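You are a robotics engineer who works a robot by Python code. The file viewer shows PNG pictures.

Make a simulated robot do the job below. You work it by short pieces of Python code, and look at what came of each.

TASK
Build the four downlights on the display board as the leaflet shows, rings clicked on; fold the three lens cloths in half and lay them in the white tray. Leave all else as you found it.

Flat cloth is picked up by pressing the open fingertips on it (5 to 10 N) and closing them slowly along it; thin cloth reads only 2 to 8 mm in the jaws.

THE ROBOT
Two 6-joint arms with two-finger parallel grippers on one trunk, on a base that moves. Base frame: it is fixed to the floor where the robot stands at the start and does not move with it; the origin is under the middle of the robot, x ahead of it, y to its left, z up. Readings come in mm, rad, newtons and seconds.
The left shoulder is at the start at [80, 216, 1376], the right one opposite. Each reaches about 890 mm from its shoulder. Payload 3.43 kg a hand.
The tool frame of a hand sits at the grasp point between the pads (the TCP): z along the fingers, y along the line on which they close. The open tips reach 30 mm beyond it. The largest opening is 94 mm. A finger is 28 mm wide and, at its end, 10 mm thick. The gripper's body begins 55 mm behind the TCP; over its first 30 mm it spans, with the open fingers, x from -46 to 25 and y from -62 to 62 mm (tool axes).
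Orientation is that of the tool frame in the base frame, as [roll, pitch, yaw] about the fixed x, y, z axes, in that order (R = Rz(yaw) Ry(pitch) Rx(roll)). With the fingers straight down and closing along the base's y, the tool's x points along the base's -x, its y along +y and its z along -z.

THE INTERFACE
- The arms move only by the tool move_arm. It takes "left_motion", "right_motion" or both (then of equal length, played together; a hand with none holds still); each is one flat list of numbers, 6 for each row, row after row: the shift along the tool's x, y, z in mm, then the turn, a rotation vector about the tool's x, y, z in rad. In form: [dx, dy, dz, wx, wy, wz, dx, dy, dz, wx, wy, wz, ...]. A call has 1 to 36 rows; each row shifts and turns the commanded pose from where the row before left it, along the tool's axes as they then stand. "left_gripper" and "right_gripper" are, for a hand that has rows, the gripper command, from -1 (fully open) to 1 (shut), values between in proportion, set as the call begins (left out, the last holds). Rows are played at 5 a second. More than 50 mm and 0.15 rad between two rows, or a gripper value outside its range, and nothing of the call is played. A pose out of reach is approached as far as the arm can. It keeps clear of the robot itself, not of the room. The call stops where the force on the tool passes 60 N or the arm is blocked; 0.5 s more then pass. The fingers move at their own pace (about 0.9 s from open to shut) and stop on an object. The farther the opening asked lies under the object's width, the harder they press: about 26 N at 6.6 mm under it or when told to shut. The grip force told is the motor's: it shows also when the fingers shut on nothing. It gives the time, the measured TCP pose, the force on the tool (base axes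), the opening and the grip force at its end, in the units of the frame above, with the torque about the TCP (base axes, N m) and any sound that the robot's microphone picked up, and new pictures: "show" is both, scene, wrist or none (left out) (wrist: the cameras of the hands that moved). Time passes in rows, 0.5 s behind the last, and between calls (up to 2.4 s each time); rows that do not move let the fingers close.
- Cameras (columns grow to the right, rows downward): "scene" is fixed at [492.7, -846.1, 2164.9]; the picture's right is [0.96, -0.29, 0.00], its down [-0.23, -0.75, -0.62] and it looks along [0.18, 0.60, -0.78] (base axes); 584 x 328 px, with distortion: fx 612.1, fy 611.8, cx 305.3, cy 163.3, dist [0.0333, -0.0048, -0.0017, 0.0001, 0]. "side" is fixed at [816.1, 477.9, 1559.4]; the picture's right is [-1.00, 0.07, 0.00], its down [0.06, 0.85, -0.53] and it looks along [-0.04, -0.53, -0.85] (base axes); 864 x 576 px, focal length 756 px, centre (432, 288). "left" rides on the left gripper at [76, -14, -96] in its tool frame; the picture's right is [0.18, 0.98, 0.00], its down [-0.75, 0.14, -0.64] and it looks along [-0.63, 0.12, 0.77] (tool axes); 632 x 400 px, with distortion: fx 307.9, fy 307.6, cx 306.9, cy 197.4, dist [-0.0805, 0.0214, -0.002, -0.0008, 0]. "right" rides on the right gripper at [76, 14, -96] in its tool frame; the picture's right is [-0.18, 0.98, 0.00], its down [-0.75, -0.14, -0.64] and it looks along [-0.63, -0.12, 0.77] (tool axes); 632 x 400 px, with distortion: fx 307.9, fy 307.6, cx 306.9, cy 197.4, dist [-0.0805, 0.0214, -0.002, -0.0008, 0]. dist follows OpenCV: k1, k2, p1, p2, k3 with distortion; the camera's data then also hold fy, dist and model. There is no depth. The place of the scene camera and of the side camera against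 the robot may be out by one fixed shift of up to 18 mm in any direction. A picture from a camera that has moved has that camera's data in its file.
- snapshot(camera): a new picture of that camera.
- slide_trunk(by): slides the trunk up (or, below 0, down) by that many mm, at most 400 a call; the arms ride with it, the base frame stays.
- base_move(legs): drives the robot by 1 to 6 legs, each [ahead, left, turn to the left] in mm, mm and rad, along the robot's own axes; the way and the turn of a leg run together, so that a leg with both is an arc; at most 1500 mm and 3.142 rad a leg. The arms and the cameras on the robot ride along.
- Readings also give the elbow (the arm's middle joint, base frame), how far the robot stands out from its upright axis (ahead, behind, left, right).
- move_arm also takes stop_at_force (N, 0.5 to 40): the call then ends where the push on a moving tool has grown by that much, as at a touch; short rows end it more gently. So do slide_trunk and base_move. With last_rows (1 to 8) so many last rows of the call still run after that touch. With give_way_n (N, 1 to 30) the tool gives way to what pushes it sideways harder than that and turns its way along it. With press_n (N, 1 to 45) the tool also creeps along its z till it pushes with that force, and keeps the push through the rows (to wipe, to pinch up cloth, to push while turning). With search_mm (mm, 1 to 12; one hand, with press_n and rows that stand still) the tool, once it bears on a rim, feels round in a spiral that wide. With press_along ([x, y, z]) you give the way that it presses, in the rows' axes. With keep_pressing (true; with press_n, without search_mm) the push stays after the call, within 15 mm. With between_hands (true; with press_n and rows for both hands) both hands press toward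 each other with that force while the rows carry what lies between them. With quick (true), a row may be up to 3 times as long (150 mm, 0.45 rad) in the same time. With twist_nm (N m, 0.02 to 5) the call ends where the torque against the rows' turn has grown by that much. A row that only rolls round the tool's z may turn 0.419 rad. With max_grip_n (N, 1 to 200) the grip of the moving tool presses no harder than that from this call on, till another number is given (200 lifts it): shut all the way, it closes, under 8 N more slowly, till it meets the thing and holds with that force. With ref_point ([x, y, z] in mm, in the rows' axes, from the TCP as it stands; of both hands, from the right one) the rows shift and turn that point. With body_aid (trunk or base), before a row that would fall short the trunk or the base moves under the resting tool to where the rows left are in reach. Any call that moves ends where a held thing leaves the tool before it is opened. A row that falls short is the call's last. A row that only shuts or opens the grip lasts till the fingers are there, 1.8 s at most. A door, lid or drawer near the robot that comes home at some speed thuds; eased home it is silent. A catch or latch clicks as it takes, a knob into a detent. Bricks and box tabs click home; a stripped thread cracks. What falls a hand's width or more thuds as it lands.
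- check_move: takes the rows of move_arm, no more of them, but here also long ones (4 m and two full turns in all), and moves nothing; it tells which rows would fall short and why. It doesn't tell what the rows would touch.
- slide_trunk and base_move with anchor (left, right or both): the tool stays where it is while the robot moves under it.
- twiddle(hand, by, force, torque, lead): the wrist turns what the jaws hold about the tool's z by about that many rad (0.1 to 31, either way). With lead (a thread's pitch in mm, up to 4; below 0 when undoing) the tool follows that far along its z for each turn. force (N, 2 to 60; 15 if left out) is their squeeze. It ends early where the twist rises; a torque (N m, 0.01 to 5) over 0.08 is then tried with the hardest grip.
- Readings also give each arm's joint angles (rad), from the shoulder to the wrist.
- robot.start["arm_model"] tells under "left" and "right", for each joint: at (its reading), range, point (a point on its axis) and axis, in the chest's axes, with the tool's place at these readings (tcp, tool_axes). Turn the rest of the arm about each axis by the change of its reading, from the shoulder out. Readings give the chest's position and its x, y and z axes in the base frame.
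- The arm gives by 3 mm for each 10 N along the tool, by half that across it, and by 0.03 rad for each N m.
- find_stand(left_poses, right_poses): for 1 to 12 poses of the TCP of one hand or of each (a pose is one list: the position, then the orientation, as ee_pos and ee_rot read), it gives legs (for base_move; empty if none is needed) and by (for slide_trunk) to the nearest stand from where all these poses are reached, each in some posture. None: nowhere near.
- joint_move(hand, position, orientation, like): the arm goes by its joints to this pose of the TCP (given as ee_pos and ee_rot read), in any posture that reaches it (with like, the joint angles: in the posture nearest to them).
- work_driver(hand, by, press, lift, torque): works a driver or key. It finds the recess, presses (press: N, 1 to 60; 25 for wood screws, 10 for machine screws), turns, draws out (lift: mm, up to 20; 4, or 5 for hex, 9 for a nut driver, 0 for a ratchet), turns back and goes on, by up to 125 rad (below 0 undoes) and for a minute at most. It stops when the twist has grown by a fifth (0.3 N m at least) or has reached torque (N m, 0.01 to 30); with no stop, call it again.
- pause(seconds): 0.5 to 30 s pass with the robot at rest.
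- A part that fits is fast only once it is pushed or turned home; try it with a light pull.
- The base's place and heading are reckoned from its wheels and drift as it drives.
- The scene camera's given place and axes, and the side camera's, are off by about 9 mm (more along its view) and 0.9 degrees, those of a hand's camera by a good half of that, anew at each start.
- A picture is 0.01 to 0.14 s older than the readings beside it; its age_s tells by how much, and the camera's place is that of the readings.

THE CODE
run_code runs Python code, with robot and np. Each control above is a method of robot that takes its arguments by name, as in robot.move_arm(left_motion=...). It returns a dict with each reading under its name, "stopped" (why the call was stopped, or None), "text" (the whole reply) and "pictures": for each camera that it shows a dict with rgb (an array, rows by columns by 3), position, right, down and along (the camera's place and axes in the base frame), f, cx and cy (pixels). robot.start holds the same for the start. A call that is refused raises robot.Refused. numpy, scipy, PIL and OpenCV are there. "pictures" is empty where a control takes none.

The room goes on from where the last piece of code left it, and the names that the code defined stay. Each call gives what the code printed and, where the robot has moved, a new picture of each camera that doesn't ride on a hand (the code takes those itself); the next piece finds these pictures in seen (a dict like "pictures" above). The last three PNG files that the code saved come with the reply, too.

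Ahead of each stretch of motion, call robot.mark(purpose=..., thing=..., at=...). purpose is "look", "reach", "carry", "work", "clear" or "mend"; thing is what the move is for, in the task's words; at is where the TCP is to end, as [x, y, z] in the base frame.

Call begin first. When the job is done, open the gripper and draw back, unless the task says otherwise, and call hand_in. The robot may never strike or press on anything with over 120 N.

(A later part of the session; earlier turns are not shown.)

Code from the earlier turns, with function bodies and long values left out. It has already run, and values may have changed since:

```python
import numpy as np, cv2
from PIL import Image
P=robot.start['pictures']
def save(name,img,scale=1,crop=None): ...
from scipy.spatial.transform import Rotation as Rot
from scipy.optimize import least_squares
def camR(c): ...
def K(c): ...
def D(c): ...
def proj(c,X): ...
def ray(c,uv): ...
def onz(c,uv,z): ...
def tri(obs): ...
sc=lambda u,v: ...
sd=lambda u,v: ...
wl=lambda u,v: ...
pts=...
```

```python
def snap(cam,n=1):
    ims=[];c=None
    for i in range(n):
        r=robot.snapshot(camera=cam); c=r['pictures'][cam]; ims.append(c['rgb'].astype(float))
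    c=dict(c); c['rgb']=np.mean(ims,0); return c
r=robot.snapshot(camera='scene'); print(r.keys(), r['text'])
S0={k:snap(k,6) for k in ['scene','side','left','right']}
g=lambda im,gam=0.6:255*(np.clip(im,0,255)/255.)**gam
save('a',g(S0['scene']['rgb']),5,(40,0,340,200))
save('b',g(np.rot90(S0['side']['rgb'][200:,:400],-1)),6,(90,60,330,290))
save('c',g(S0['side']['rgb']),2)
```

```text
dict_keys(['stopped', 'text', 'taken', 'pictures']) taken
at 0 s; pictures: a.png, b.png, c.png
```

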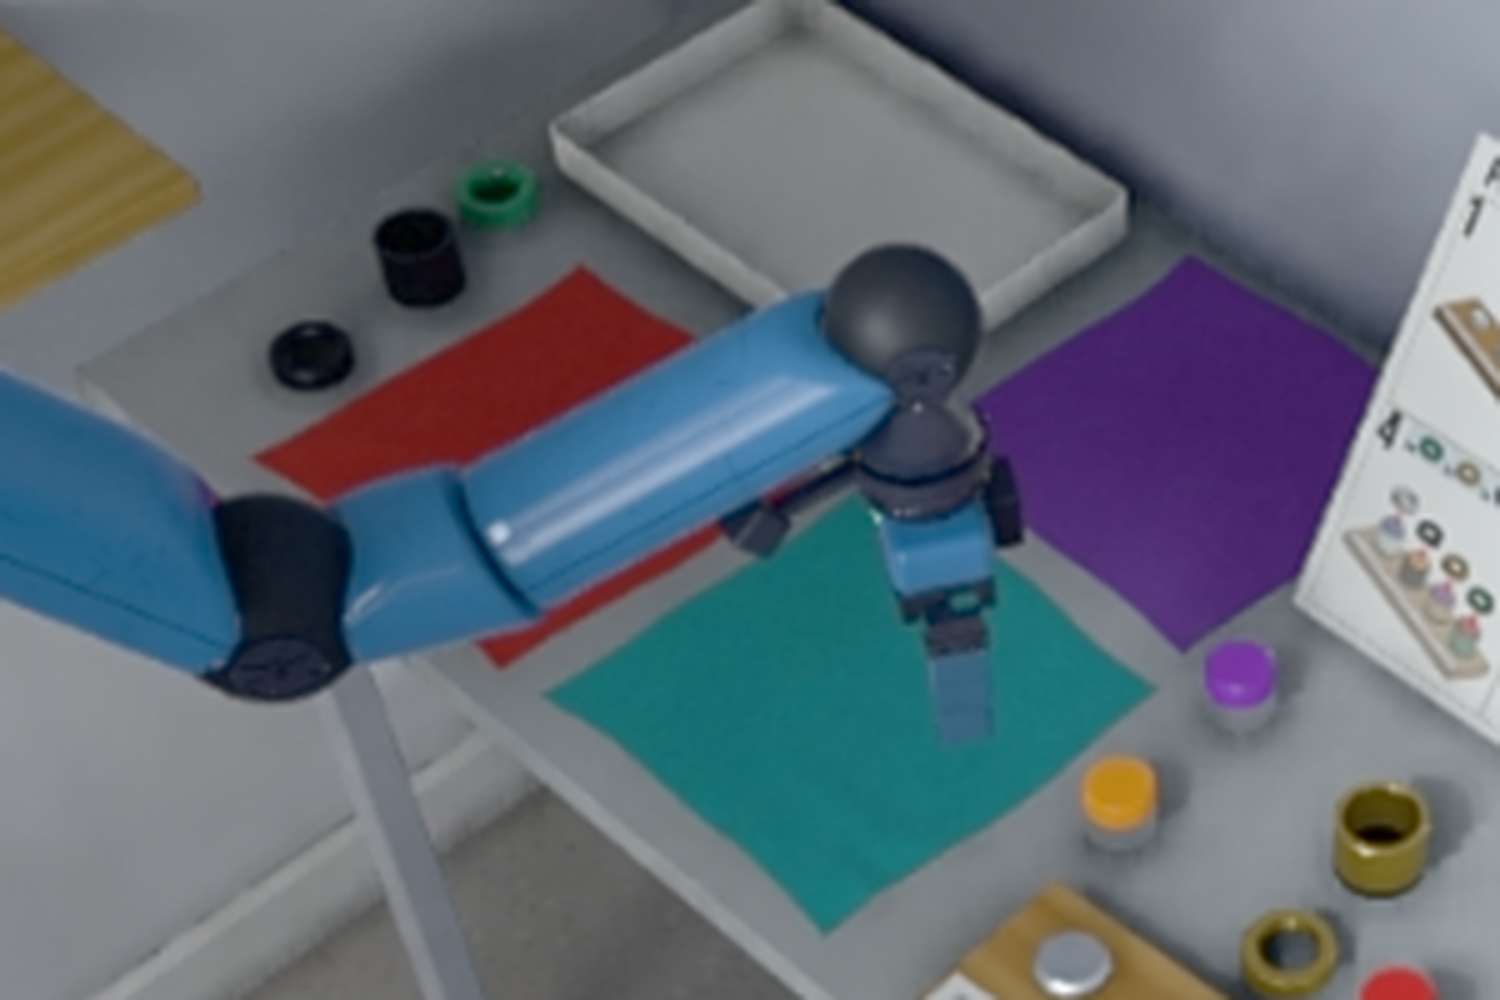

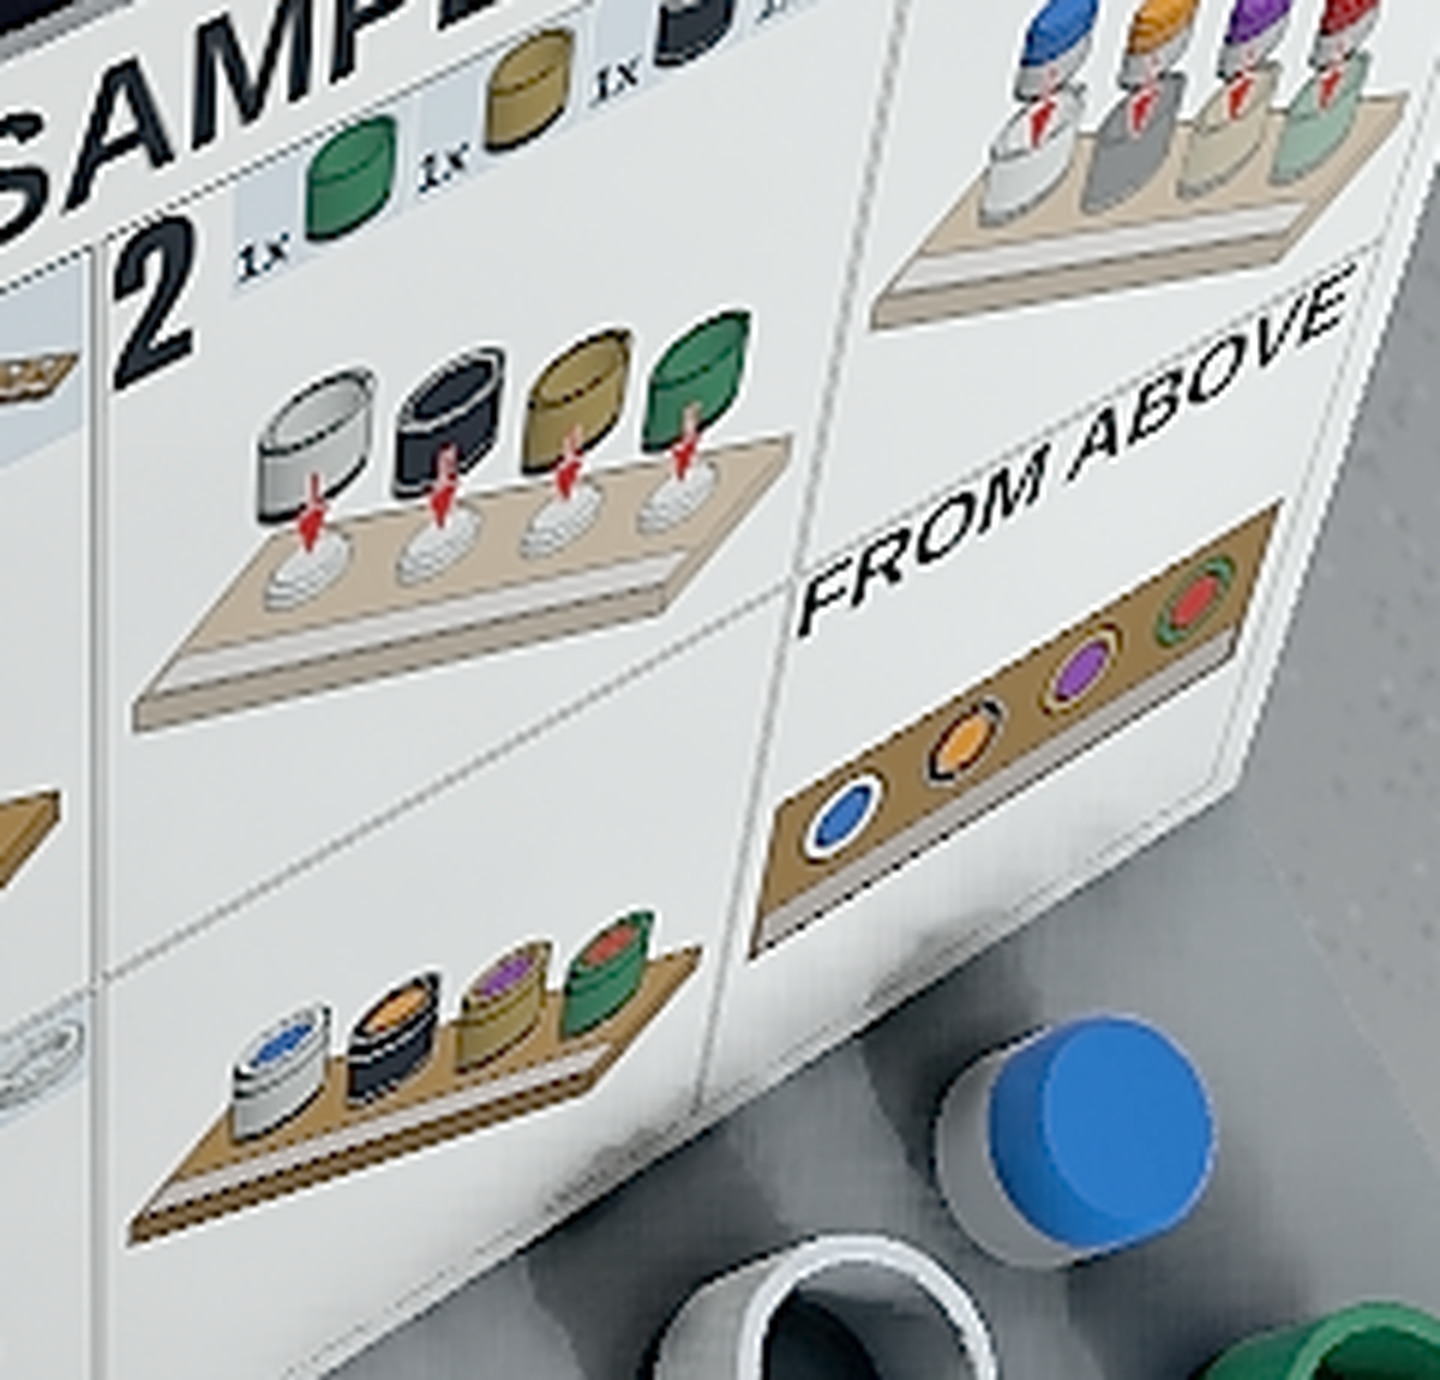

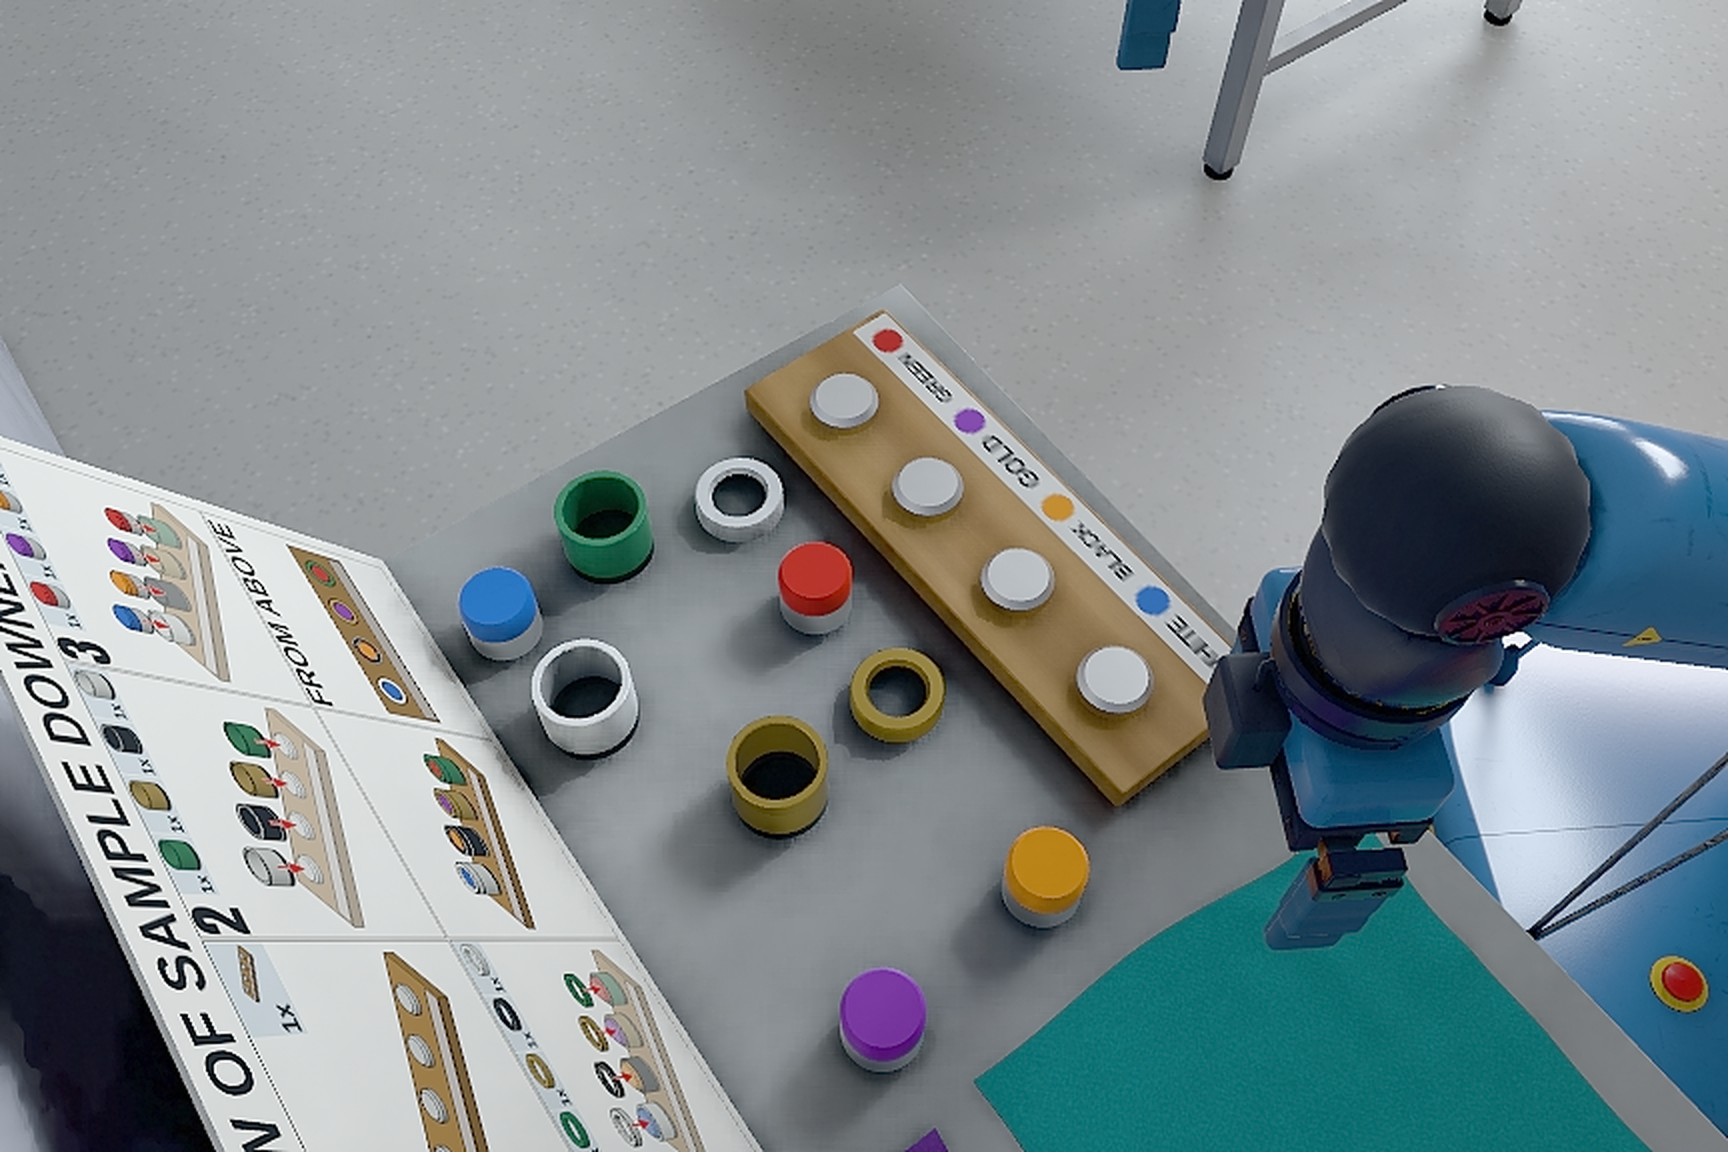

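```python
del pts['purplec2']
grp={'dW':'d','dK':'d','dGo':'d','dGr':'d','orange':'l','purple':'l','red':'l','blue':'l','hW':'h','hGo':'h','hGr':'h','rW':'r','rGo':'r','tealc':'t','tablec':'t','purplec':'t','leafc':'f','boardc':'b','boardc2':'b','pdot':'b','bdot':'b'}
def adj(c,p):
    c2=dict(c); R=camR(c)@Rot.from_rotvec(p[3:6]).as_matrix().T
    c2['right'],c2['down'],c2['along']=R; c2['position']=np.array(c['position'])+p[:3]; return c2
cams=['scene','side','left','right']; names=list(pts); gs=sorted(set(grp.values()))
X0=np.array([tri([(P[c],uv) for c,uv in pts[k].items()])[0] for k in names])
def unpack(x):
    C={c:adj(P[c],x[6*i:6*i+6]) for i,c in enumerate(cams)}
    Z=dict(zip(gs,x[24:24+len(gs)])); XY=x[24+len(gs):].reshape(-1,2)
    return C,Z,{k:np.r_[XY[i],Z[grp[k]]] for i,k in enumerate(names)}
def res(x):
    C,Z,X=unpack(x); r=[]
    for k in names:
        for c,uv in pts[k].items(): r+=list((proj(C[c],X[k])[0]-uv)/0.5)
    for i,c in enumerate(cams):
        sp,sr=(9,0.01) if i<2 else (3,0.005)
        r+=list(x[6*i:6*i+3]/sp)+list(x[6*i+3:6*i+6]/sr)
    return np.array(r)
x0=np.r_[np.zeros(24),[np.mean([X0[i,2] for i,k in enumerate(names) if grp[k]==gg]) for gg in gs],X0[:,:2].ravel()]
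s=least_squares(res,x0,loss='soft_l1',x_scale='jac')
C,Z,X=unpack(s.x); print(s.x[:24].reshape(4,6)*[1,1,1,57.3,57.3,57.3]); print(Z)
for k in names: print(k,X[k],{c:(proj(C[c],X[k])[0]-uv).round(1).tolist() for c,uv in pts[k].items()})
zt=Z['t']
sc5=lambda u,v:((u+.5)/5-.5+40,(v+.5)/5-.5)
far={'tabFL':(sc5(78,372),zt),'rK':(sc5(311,348),Z['r']),'hK':(sc5(416,233),Z['h']),'rGr':(sc5(497,184),Z['r']),
'red1':(sc5(252,459),zt),'red2':(sc5(583,264),zt),'red3':(sc5(501,669),zt),'teal1':(sc5(543,694),zt),'teal2':(sc5(826,937),zt),'teal3':(sc5(1158,688),zt),
'pur1':(sc5(1184,654),zt),'pur2':(sc5(972,405),zt),'pur3':(sc5(1190,255),zt),'tray1':(sc5(551,128),zt+35),'tray1b':(sc5(557,172),zt),'tray2':(sc5(1126,194),zt+35),'tray2b':(sc5(1126,235),zt),'tabBR':(sc(1366,478),zt),
'leafBR':(sc(1240,600),zt),'leg':(sc(420,680),0),'legBR':(sc(1140,852),0)}
for k,(uv,z) in far.items(): X[k]=onz(C['scene'],uv,z)
O=X['tablec'][:2]; eu=X['tabFL'][:2]-O; print('len',np.linalg.norm(eu)); eu/=np.linalg.norm(eu); ev=np.array([eu[1],-eu[0]]); print(eu,ev,np.arctan2(ev[1],ev[0]))
def uvof(p): d=np.array(p[:2])-O; return np.array([d@eu,d@ev])
for k in X: print(k,X[k],uvof(X[k]))
print('robot',uvof([0,0]))
```

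```text
[[ 1.75  0.37 -6.11  0.08 -0.19  0.01]
 [-4.34  7.94 -0.41 -0.11 -0.11 -0.72]
 [-0.8   0.56  6.83 -0.25 -0.46 -0.08]
 [ 1.08 -1.37 -3.05 -0.26 -0.    0.02]]
{'b': np.float64(829.9777339835966), 'd': np.float64(838.0353051185497), 'f': np.float64(813.7027213455923), 'h': np.float64(849.6712511765808), 'l': np.float64(846.4819728655948), 'r': np.float64(822.6504649200385), 't': np.float64(809.5414651889369)}
dW [646.1  109.64 838.04] {'scene': [0.2, 0.7], 'side': [0.4, -0.4], 'left': [0.3, 0.2]}
dK [689.79  42.47 838.04] {'scene': [-0.0, 0.4], 'side': [0.3, 0.3], 'left': [-0.2, 0.4]}
dGo [734.2  -24.28 838.04] {'scene': [-0.1, -0.1], 'side': [-0.3, 1.1], 'left': [-0.3, -0.1]}
dGr [777.39 -93.6  838.04] {'scene': [0.0, 0.1], 'side': [0.0, 0.1]}
orange [698.71 215.85 846.48] {'scene': [-0.1, 0.1], 'side': [-0.6, 0.0], 'left': [0.1, -0.5]}
purple [786.87 280.71 846.48] {'scene': [-0.2, -0.2], 'side': [0.3, 0.2], 'left': [-0.5, 1.3]}
red [803.3   34.41 846.48] {'scene': [0.1, 0.1], 'side': [0.0, 0.0]}
blue [979.17  36.57 846.48] {'scene': [-0.3, -0.0], 'side': [-0.1, -0.1]}
hW [931.73  95.49 849.67] {'scene': [0.3, 0.4], 'side': [0.1, 0.1]}
hGo [830.47 151.12 849.67] {'scene': [-0.4, -0.2], 'side': [-0.1, -0.1]}
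hGr [922.34 -15.56 849.67] {'scene': [-0.2, -0.1], 'side': [-0.1, -0.1]}
rW [844.22 -40.25 822.65] {'scene': [-0.0, 0.2], 'side': [0.2, -0.5], 'left': [0.4, 0.2]}
rGo [763.05  99.49 822.65] {'scene': [0.1, 0.2], 'side': [0.0, 0.1]}
tealc [745.3  309.26 809.54] {'scene': [0.7, -0.1], 'side': [0.1, 0.1], 'left': [-0.1, -0.2]}
tablec [ 730.94 -208.51  809.54] {'scene': [-0.2, 0.4], 'side': [-0.0, -0.0], 'right': [0.1, 0.1]}
boardc [652.17 174.   829.98] {'scene': [0.5, -1.3], 'side': [-0.5, -0.7], 'left': [0.4, -0.7]}
boardc2 [ 836.84 -110.16  829.98] {'scene': [0.1, -1.3], 'side': [0.1, -0.2]}
purplec [768.1  330.83 809.54] {'scene': [-0.4, -0.0], 'left': [-0.1, 0.1]}
leafc [840.58 349.6  813.7 ] {'scene': [0.0, -0.0], 'left': [-0.0, -0.0]}
pdot [702.27 -75.09 829.98] {'scene': [0.2, -0.5], 'side': [0.0, 0.0], 'right': [-0.1, -0.1]}
bdot [615.13  60.19 829.98] {'scene': [0.1, -0.0], 'side': [-0.0, 0.1], 'left': [-0.0, -0.0]}
len 1126.941638037563
[-0.51  0.86] [0.86 0.51] 0.5331086437709194
dW [646.1  109.64 838.04] [317.11  88.62]
dK [689.79  42.47 838.04] [237.06  92.11]
dGo [734.2  -24.28 838.04] [157.01  96.43]
dGr [777.39 -93.6  838.04] [75.35 98.4 ]
orange [698.71 215.85 846.48] [381.85 187.91]
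purple [786.87 280.71 846.48] [392.91 296.79]
red [803.3   34.41 846.48] [172.43 185.77]
blue [979.17  36.57 846.48] [ 84.92 338.34]
hW [931.73  95.49 849.67] [159.77 327.42]
hGo [830.47 151.12 849.67] [259.14 268.49]
hGr [922.34 -15.56 849.67] [ 68.9 262.9]
rW [844.22 -40.25 822.65] [ 87.34 183.07]
rGo [763.05  99.49 822.65] [248.93 184.18]
tealc [745.3  309.26 809.54] [438.62 275.5 ]
tablec [ 730.94 -208.51  809.54] [0. 0.]
boardc [652.17 174.   829.98] [369.46 126.56]
boardc2 [ 836.84 -110.16  829.98] [ 30.88 141.19]
purplec [768.1  330.83 809.54] [445.61 306.1 ]
leafc [840.58 349.6  813.7 ] [424.94 378.06]
pdot [702.27 -75.09 829.98] [129.47  43.11]
bdot [615.13  60.19 829.98] [290.27  36.82]
tabFL [158.21 762.05 809.54] [1126.94    0.  ]
rK [302.48 728.07 822.65] [1024.36  106.98]
hK [380.84 786.73 849.67] [1035.05  204.28]
rGr [435.6  855.03 822.65] [1066.05  286.15]
red1 [256.35 651.96 809.54] [982.26  28.57]
red2 [478.36 775.14 809.54] [975.52 282.37]
red3 [380.47 434.05 809.54] [731.51  24.72]
teal1 [401.22 407.62 809.54] [698.19  29.16]
teal2 [524.58 186.88 809.54] [445.4   23.22]
teal3 [744.96 309.53 809.54] [439.02 275.35]
pur1 [766.49 330.84 809.54] [446.44 304.72]
pur2 [693.49 572.64 809.54] [691.78 364.74]
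pur3 [862.96 670.39 809.54] [689.85 560.37]
tray1 [478.43 874.5  844.54] [1061.05  332.92]
tray1b [475.31 872.86 809.54] [1061.23  329.41]
tray2 [829.   700.88 844.54] [733.35 546.62]
tray2b [827.45 701.78 809.54] [734.92 545.74]
tabBR [1223.09   79.59  809.54] [ -2.   570.27]
leafBR [1053.39  -16.74  809.54] [  1.29 375.16]
leg [244.77 683.56   0.  ] [1015.35   34.65]
legBR [1105.41  147.2     0.  ] [116.03 503.28]
robot [ 551.05 -523.54]
at 0 s; pictures: none, as the robot has not moved
```

```python
s2=lambda u,v:((u+.5)/2-.5,(v+.5)/2-.5)
for z in (200,300,400):
    print(z,[onz(C['side'],s2(*p),z)[:2] for p in [(1440,820),(1500,900),(1679,982),(1535,935),(1530,645),(1720,670)]], onz(C['scene'],sc(110,945),z),onz(C['scene'],sc(65,980),z))
# leaflet top corners: must lie at u of bottom corners
for uv,u0 in ((sc(1008,80),425),(sc(1397,304),1.3)):
    d=ray(C['scene'],uv)[0]; p=C['scene']['position']; t=(u0-uvof(p)[0])/(d[:2]@eu); q=p+t*d; print('leaf top',uvof(q),q[2])
AM=robot.start['arm_model']
def fk(hand,q):
    m=AM[hand]; T=np.eye(4); pts_=[]
    for i in range(7):
        a=np.array(m['axis'][i],float); p=np.array(m['point'][i],float)
        pts_.append(T[:3,:3]@p+T[:3,3])
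        if np.linalg.norm(a)<.5: continue
        R=Rot.from_rotvec(a/np.linalg.norm(a)*(q[i]-m['at'][i])).as_matrix()
        Ti=np.eye(4);Ti[:3,:3]=R;Ti[:3,3]=p-R@p; T=T@Ti
    return T[:3,:3]@np.array(m['tcp'])+T[:3,3], T[:3,:3]@np.array(m['tool_axes']).T, pts_
L1=np.hypot(np.hypot(305-79.6,224.6-215.6),286.0); L2=np.hypot(np.hypot(613.3-305,236.8-224.6),83.7)
print(L1,L2, np.arctan2(225.6,286.0), np.arctan2(83.7,308.5))
def planar(r,dz):
    # r horizontal, dz wrist height relative to the shoulder; returns q1,q3,q5,elbow dz
    d=np.hypot(r,dz)
    if d>L1+L2: return None
    a=np.arccos((L1*L1+d*d-L2*L2)/(2*L1*d)); th=np.arctan2(r,-dz)
    u=th-a; e=np.array([L1*np.sin(u),-L1*np.cos(u)]); f=np.arctan2(r-e[0],-(dz-e[1]))
    q1=u-(np.arctan2(225.6,286.0)-0.56566); q13=f-(np.pi/2+np.arctan2(83.7,308.5)-1.95145)
    return q1,q13-q1,-q13,e[1]
for sz in (1376,1320,1280,1240):
  for z in (840,900,950,1000):
    ok=[r for r in range(100,700,5) if (p:=planar(r,z+205-sz)) and p[1]>0.05 and p[1]<2.55 and p[2]>-2.0 and p[0]>-1.15]
    print(sz,z,(min(ok),max(ok)) if ok else None)
print(robot.find_stand(right_poses=[list(X[k][:2])+[850,np.pi,0,np.pi] for k in ['blue','hW','dGr','dW','purple']],left_poses=[list(X[k][:2])+[850,np.pi,0,np.pi] for k in ['hK','rK','rGr','dK','dGr']]))
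```

```text
200 [array([215.05, -39.9 ]), array([182.02,  43.24]), array([ 44.09, 132.48]), array([160.14,  78.77]), array([  67.93, -221.24]), array([-115.55, -176.37])] [-111.03  285.6   200.  ] [-159.56  256.91  200.  ]
300 [array([258.96,  -1.21]), array([228.36,  75.8 ]), array([100.58, 158.48]), array([208.09, 108.73]), array([ 122.66, -169.21]), array([ -47.32, -127.64])] [-80.11 227.85 300.  ] [-126.17  200.62  300.  ]
400 [array([302.86,  37.47]), array([274.7 , 108.37]), array([157.06, 184.48]), array([256.04, 138.68]), array([ 177.39, -117.18]), array([ 20.92, -78.91])] [-49.2  170.09 400.  ] [-92.78 144.33 400.  ]
leaf top [425.   530.43] 1071.2990990407604
leaf top [  1.3  530.44] 1070.4655522811308
364.25562452761113 319.69269619432964 0.6678811630129391 0.26493503295580134
1376 840 (100, 595)
1376 900 (100, 625)
1376 950 (480, 645)
1376 1000 (550, 660)
1320 840 (100, 625)
1320 900 (490, 645)
1320 950 (560, 660)
1320 1000 (600, 670)
1280 840 (140, 640)
1280 900 (545, 660)
1280 950 (595, 670)
1280 1000 (625, 675)
1240 840 (520, 655)
1240 900 (585, 670)
1240 950 (620, 675)
1240 1000 (645, 680)
{'stopped': None, 'text': 'legs: None\nby: None', 'legs': None, 'by': None, 'pictures': {}}
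at 0 s; pictures: scene, side
```

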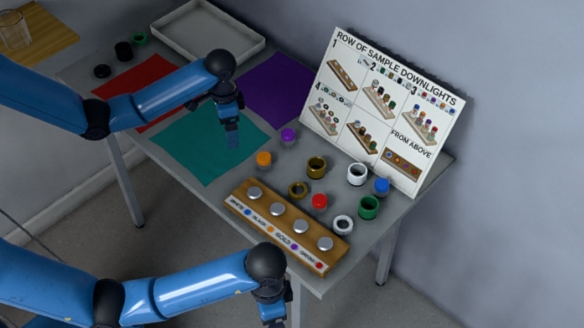

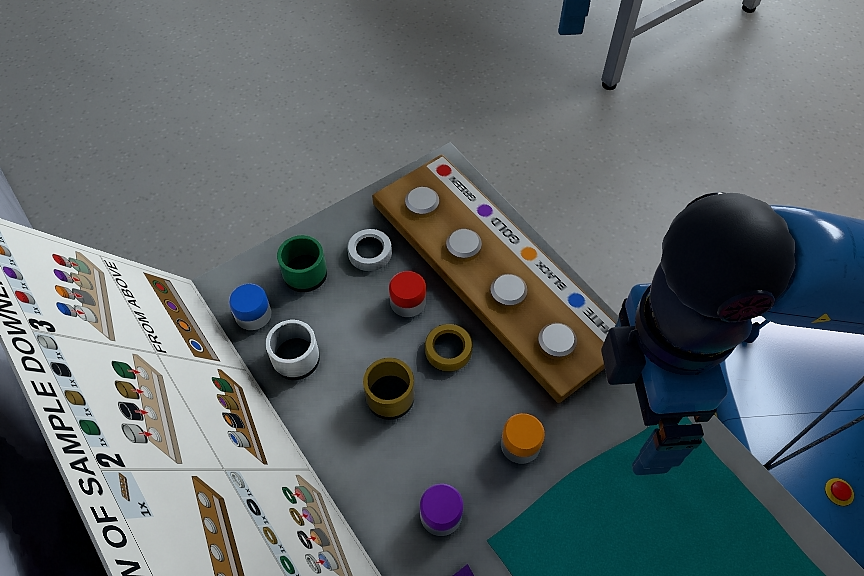

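```python
def okp(r,z,sz):
    p=planar(r,z+205-sz); return bool(p and p[1]>0.05 and p[1]<2.55 and p[2]>-2.0 and p[0]>-1.15)
for sz in (1376,1400,1420,1450):
    print(sz,[(r,min([z for z in range(700,1100,2) if okp(r,z,sz)]),max([z for z in range(700,1100,2) if okp(r,z,sz)])) for r in (150,200,250,300,350,400,450,500,550,580,600)])
for z in (200,300,400):
    print(z,[onz(C['side'],s2(*p),z)[:2] for p in [(1450,735),(1497,885),(1460,835),(1700,815)]])
save('a',g(S0['side']['rgb'],0.8),5,(660,290,864,576))
save('b',g(S0['scene']['rgb']),6,(0,190,200,328))
def W(u,v,z=None):
    p=O+u*eu+v*ev
    return p if z is None else np.r_[p,z]
PI=np.pi
rp=[list(X[k][:2])+[z,PI,0,PI] for k,z in [('blue',850),('hW',850),('dGr',920),('dW',920),('purple',850)]]
lp=[list(X[k][:2])+[z,PI,0,yw] for k,z,yw in [('hK',850,-2.0),('rK',842,-2.0),('rGr',842,-2.0),('dK',880,2.2),('dGr',900,2.2)]]
print(robot.find_stand(right_poses=rp)['text'])
print(robot.find_stand(left_poses=lp)['text'])
print(robot.find_stand(left_poses=lp[:4],right_poses=rp)['text'])
print(robot.find_stand(left_poses=lp,right_poses=rp)['text'])
```

```text
1376 [(150, 700, 938), (200, 700, 920), (250, 700, 908), (300, 700, 904), (350, 700, 908), (400, 700, 918), (450, 700, 934), (500, 706, 962), (550, 766, 1000), (580, 810, 1030), (600, 844, 1056)]
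1400 [(150, 700, 962), (200, 700, 944), (250, 700, 932), (300, 700, 928), (350, 700, 932), (400, 700, 942), (450, 700, 958), (500, 730, 986), (550, 790, 1024), (580, 834, 1054), (600, 868, 1080)]
1420 [(150, 700, 982), (200, 700, 964), (250, 700, 952), (300, 700, 948), (350, 700, 952), (400, 700, 962), (450, 700, 978), (500, 750, 1006), (550, 810, 1044), (580, 854, 1074), (600, 888, 1098)]
1450 [(150, 700, 1012), (200, 700, 994), (250, 700, 982), (300, 700, 978), (350, 700, 982), (400, 700, 992), (450, 730, 1008), (500, 780, 1036), (550, 840, 1074), (580, 884, 1098), (600, 918, 1098)]
200 [array([ 179.43, -127.73]), array([180.36,  28.67]), array([200.37, -23.23]), array([-35.8, -23.9])]
300 [array([225.96, -82.58]), array([226.82,  62.31]), array([245.36,  14.23]), array([26.57, 13.61])]
400 [array([272.49, -37.43]), array([273.28,  95.95]), array([290.35,  51.69]), array([88.94, 51.12])]
legs: [[375.0, 0.0, 0.0], [0.0, 0.0, 0.524]]
by: 100.0
legs: None
by: None
legs: None
by: None
legs: None
by: None
at 0 s; pictures: scene, side, a.png, b.png
```

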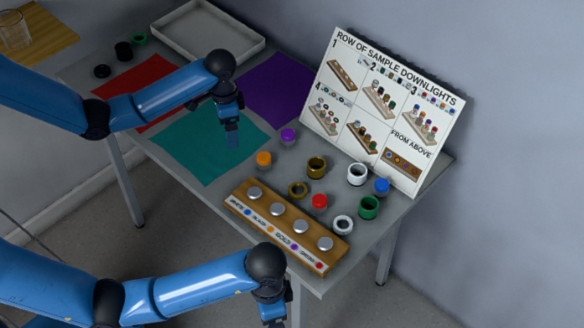

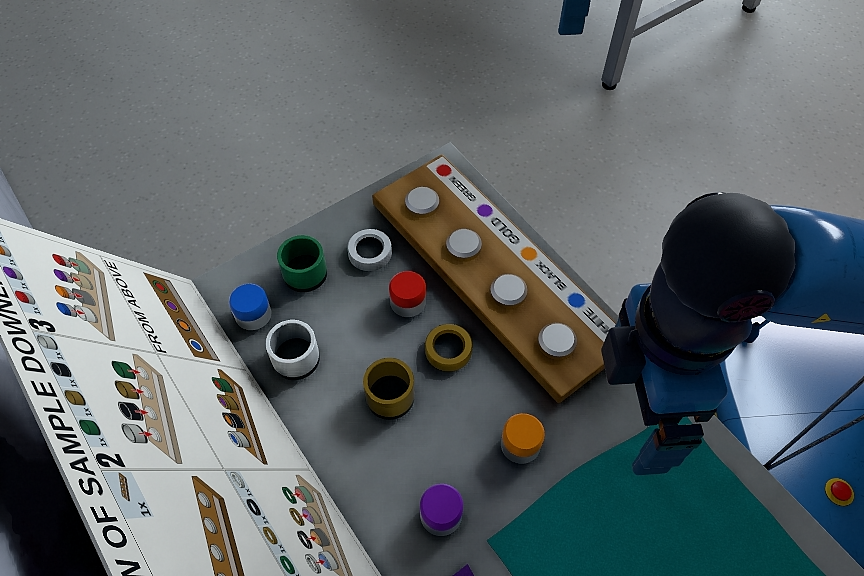

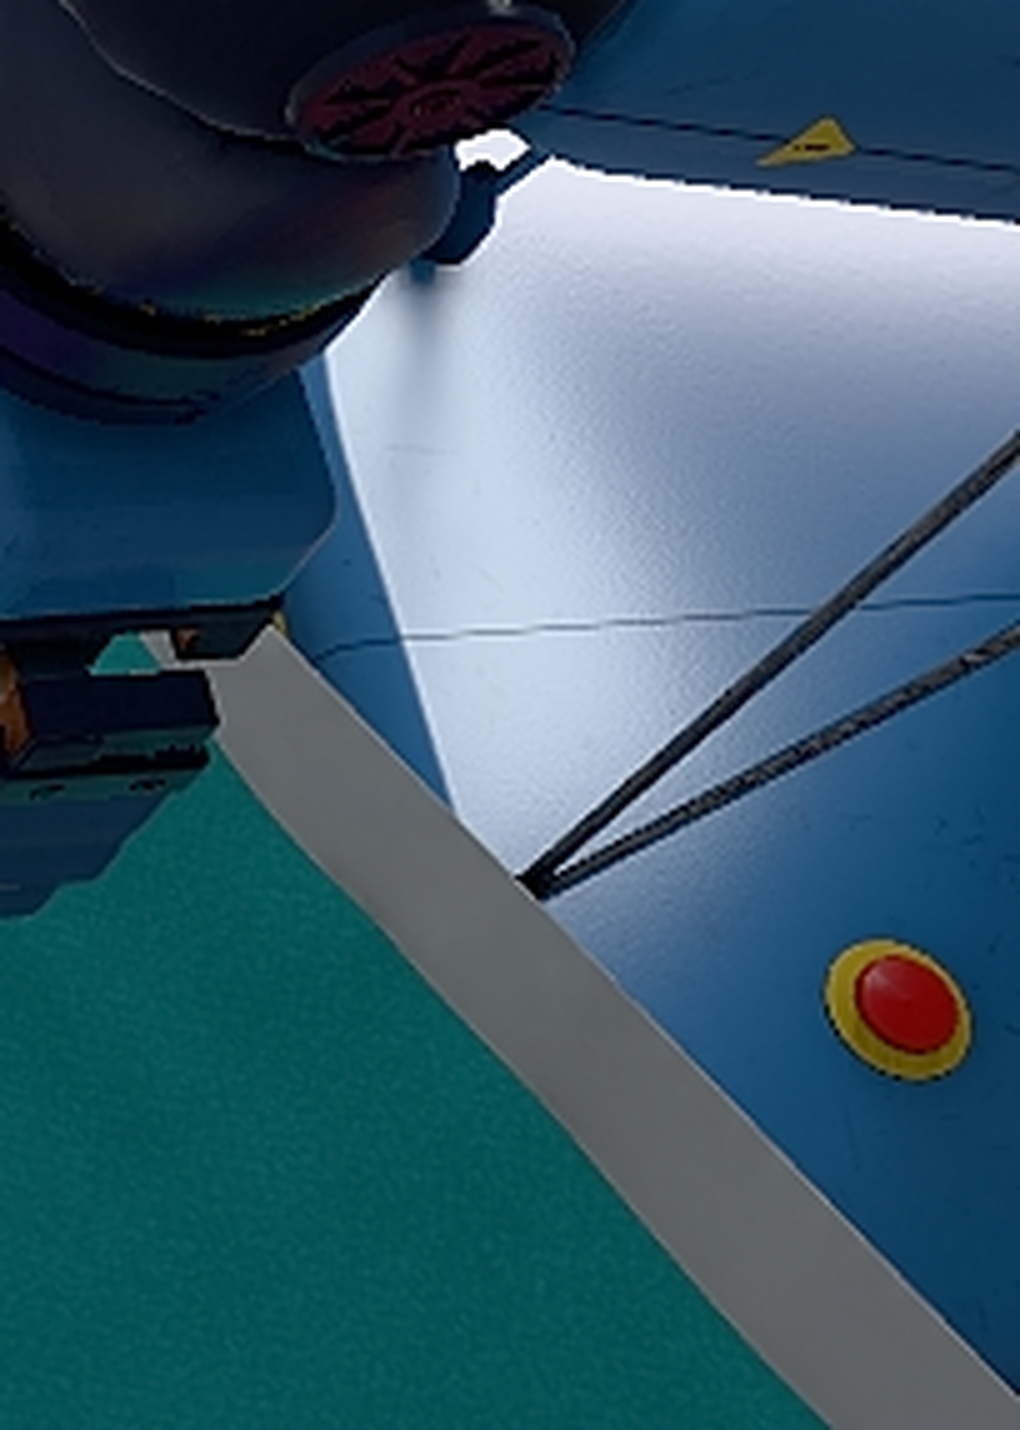

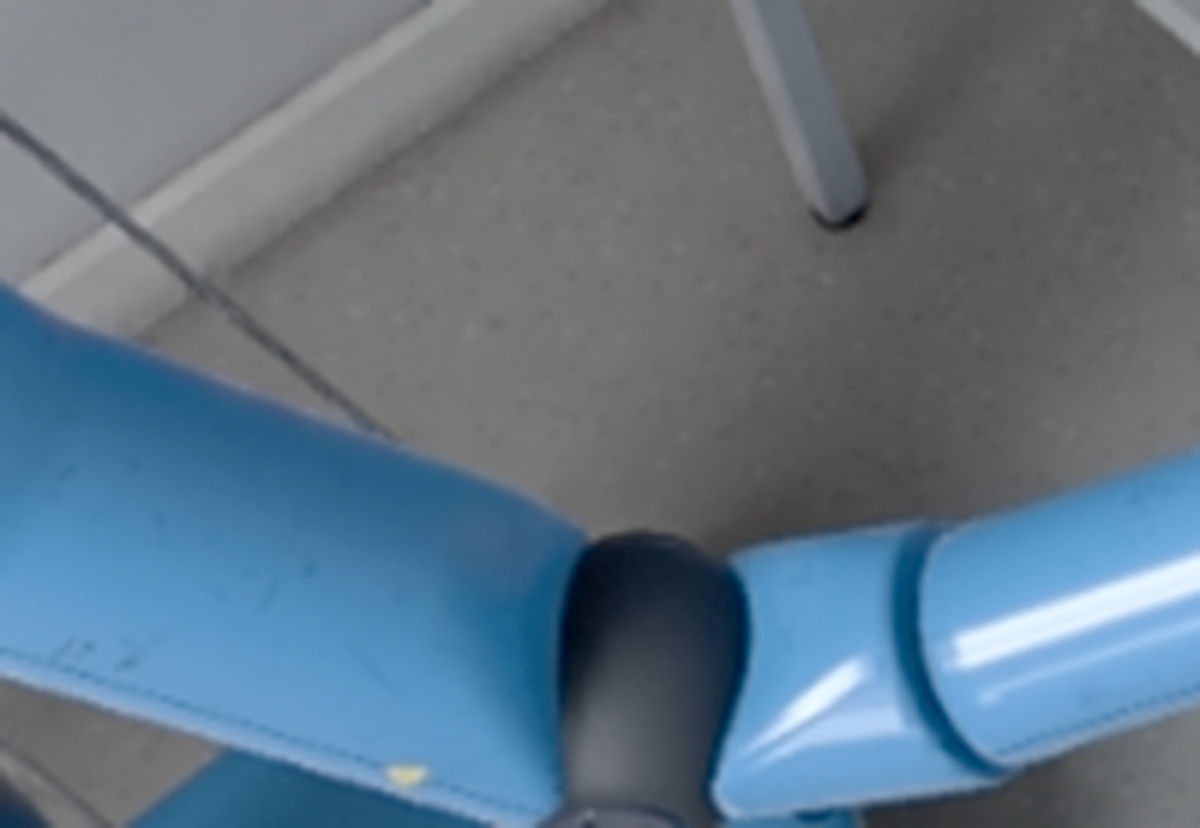

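```python
s6=lambda u,v:((u+.5)/6-.5,(v+.5)/6-.5+190)
for z in (150,262):
    print(z,[onz(C['scene'],s6(*p),z)[:2] for p in [(220,755),(135,822),(857,815),(750,815)]])
# front right leg: in the scene picture and the right hand camera
print('leg foot',uvof(onz(C['right'],wl(957,33),0)), onz(C['right'],wl(957,33),0))
legp=np.array([113,45.])
best=[]
for h in np.arange(0,36,2.5):
  hr=np.radians(h); fw=np.array([-np.sin(hr),np.cos(hr)]); lf=np.array([np.cos(hr),np.sin(hr)])
  bb=None
  for u in range(350,560,10):
    for v in range(-330,-120,10):
        b=np.array([u,v]); SL=b+80*fw+216*lf; SR=b+80*fw-216*lf
        d=legp-b; a,l=d@fw,abs(d@lf)
        clr=np.hypot(max(a-280,0),max(l-260,0))-25
        if clr<30: continue
        f=lambda S,k:(np.linalg.norm(uvof(X[k])-S),np.degrees(np.arctan2((uvof(X[k])-S)@lf,(uvof(X[k])-S)@fw)))
        m=max(f(SL,'rGr')[0],f(SL,'dGr')[0]-25,f(SR,'blue')[0]-5)
        if f(SL,'rK')[1]>101: continue
        if bb is None or m<bb[0]: bb=(m,u,v,clr,np.round([f(SL,'rGr'),f(SL,'rK'),f(SL,'dGr'),f(SR,'blue'),f(SR,'dGr')]).tolist())
  print(h,bb)
save('a',g(S0['scene']['rgb']),10,(60,290,200,328))
```

```text
150 [array([-126.82,  311.67]), array([-173.83,  283.36]), array([219.61, 166.79]), array([161.01, 184.75])]
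262 [array([-92.19, 247.14]), array([-136.57,  220.41]), array([234.93, 110.34]), array([179.6 , 127.29])]
leg foot [113.23  39.28] [707.23 -91.03   0.  ]
0.0 (np.float64(564.6305173912672), 430, -130, np.float64(32.0), [[538.0, 51.0], [410.0, 67.0], [590.0, -75.0], [409.0, -18.0], [203.0, -43.0]])
2.5 (np.float64(568.4754752451466), 440, -130, np.float64(34.05537566833368), [[527.0, 54.0], [400.0, 71.0], [593.0, -74.0], [420.0, -16.0], [215.0, -40.0]])
5.0 (np.float64(572.1509025641772), 450, -130, np.float64(35.465358276078064), [[517.0, 57.0], [391.0, 74.0], [597.0, -72.0], [432.0, -14.0], [227.0, -37.0]])
7.5 (np.float64(575.6513654114775), 460, -130, np.float64(36.18928325820315), [[507.0, 60.0], [383.0, 78.0], [601.0, -71.0], [444.0, -12.0], [239.0, -35.0]])
10.0 (np.float64(578.9722816243383), 470, -130, np.float64(36.18793673364547), [[498.0, 63.0], [375.0, 81.0], [604.0, -69.0], [456.0, -10.0], [252.0, -32.0]])
12.5 (np.float64(578.5720233325568), 450, -230, np.float64(37.15049047741357), [[576.0, 60.0], [436.0, 73.0], [604.0, -58.0], [554.0, -2.0], [331.0, -14.0]])
15.0 (np.float64(567.7919397907752), 450, -220, np.float64(38.19236216615258), [[568.0, 64.0], [432.0, 78.0], [592.0, -57.0], [554.0, 1.0], [331.0, -11.0]])
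17.5 (np.float64(560.711483902789), 450, -210, np.float64(39.535676873737884), [[561.0, 68.0], [430.0, 83.0], [581.0, -56.0], [554.0, 3.0], [330.0, -8.0]])
20.0 (np.float64(548.6128411090394), 450, -190, np.float64(31.088554185438852), [[549.0, 73.0], [425.0, 90.0], [568.0, -56.0], [544.0, 6.0], [321.0, -7.0]])
22.5 (np.float64(541.840494097896), 460, -180, np.float64(35.664045845725695), [[536.0, 77.0], [416.0, 94.0], [567.0, -55.0], [547.0, 7.0], [326.0, -6.0]])
25.0 (np.float64(539.5864390103357), 470, -160, np.float64(31.667815783942956), [[518.0, 82.0], [406.0, 100.0], [565.0, -55.0], [540.0, 8.0], [323.0, -6.0]])
27.5 (np.float64(566.9042321828805), 480, -180, np.float64(64.03917852235736), [[523.0, 83.0], [407.0, 101.0], [570.0, -52.0], [572.0, 11.0], [354.0, -2.0]])
30.0 (np.float64(602.5254937796426), 530, -190, np.float64(107.01596988934307), [[491.0, 82.0], [367.0, 101.0], [612.0, -50.0], [608.0, 9.0], [399.0, -5.0]])
32.5 (np.float64(638.3379442026098), 550, -210, np.float64(144.86474752984788), [[490.0, 83.0], [361.0, 101.0], [626.0, -46.0], [643.0, 11.0], [436.0, -2.0]])
35.0 (np.float64(672.7396649719807), 540, -240, np.float64(173.37547094425935), [[519.0, 85.0], [387.0, 101.0], [614.0, -41.0], [678.0, 15.0], [465.0, 4.0]])
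at 0 s; pictures: a.png
```

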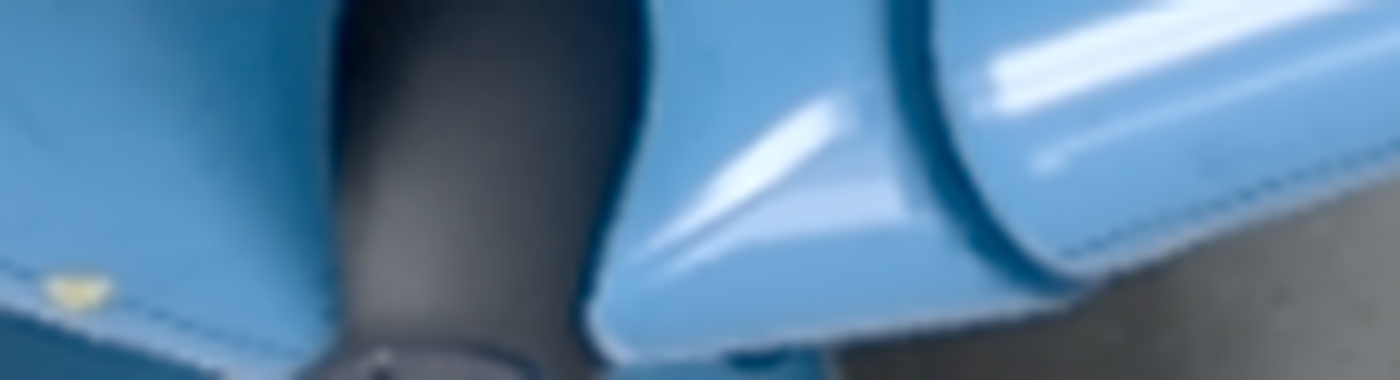

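```python
from scipy.ndimage import map_coordinates, gaussian_filter
def circ(cen,r,ang,R=None):
    L=np.c_[r*np.cos(ang),r*np.sin(ang),0*ang]
    if R is not None: L=L@R.T
    return np.array(cen,float)+L
def drawc(c,items,name,scale=4,crop=None,gam=0.7,extra=None):
    im=Image.fromarray(g(c['rgb'],gam).astype(np.uint8))
    if crop is None: crop=(0,0,im.width,im.height)
    crop=tuple(int(a) for a in crop)
    im=np.array(im.crop(crop).resize((int((crop[2]-crop[0])*scale),int((crop[3]-crop[1])*scale)),Image.BICUBIC))
    T=lambda uv:((uv-np.array(crop[:2])+.5)*scale-.5)
    for it in items:
        uv=proj(c,circ(it[0],it[1],np.linspace(0,2*PI,48,endpoint=False))) if len(it)==2 and np.isscalar(it[1]) else proj(c,it)
        for p in T(uv):
            if np.all(np.abs(p)<1e4): cv2.circle(im,(int(round(p[0])),int(round(p[1]))),1,(255,0,255),-1)
    if extra is not None:
        for p in T(np.array(extra)): cv2.circle(im,(int(round(p[0])),int(round(p[1]))),1,(0,255,0),-1)
    if name: Image.fromarray(im).save(name+'.png')
    return im
CS={k:dict(C[k],rgb=S0[k]['rgb']) for k in cams}
def tile(ims,name,cols=None):
    h=max(i.shape[0] for i in ims); w=max(i.shape[1] for i in ims); cols=cols or len(ims); rows=-(-len(ims)//cols)
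    o=np.zeros((h*rows,w*cols,3),np.uint8)
    for n,i in enumerate(ims): o[n//cols*h:n//cols*h+i.shape[0],n%cols*w:n%cols*w+i.shape[1]]=i
    Image.fromarray(o).save(name+'.png')
def around(c,p,hw):
    u,v=proj(c,p)[0]; return (int(u-hw),int(v-hw),int(u-hw)+2*hw,int(v-hw)+2*hw)
ims=[]
for k in ['hGo','hW','orange','rGo','rW','dW']:
    p=X[k]; ims.append(drawc(CS['side'],[],None,8,around(CS['side'],p-[0,0,12],36),0.5))
tile(ims,'a',3)
ims=[]
for k in ['orange','rW','dW','hGo']:
    p=X[k]; ims.append(drawc(CS['left'],[],None,9,around(CS['left'],p-[0,0,10],40),0.7))
tile(ims,'b',2)
# rectify the leaflet from the side camera
A=W(425,378,812);B=W(1,376,812);At=W(425,530,1071)
uu,vv=np.meshgrid(np.linspace(0,1,1700),np.linspace(1,0,1200))
G=A+uu[...,None]*(B-A)+vv[...,None]*(At-A)
uv=proj(CS['side'],G.reshape(-1,3)).reshape(1200,1700,2).astype(np.float32)
save('c',cv2.remap(S0['side']['rgb'].astype(np.float32),uv[...,0],uv[...,1],cv2.INTER_CUBIC).clip(0,255))
```

```text
at 0 s; pictures: a.png, b.png, c.png
```

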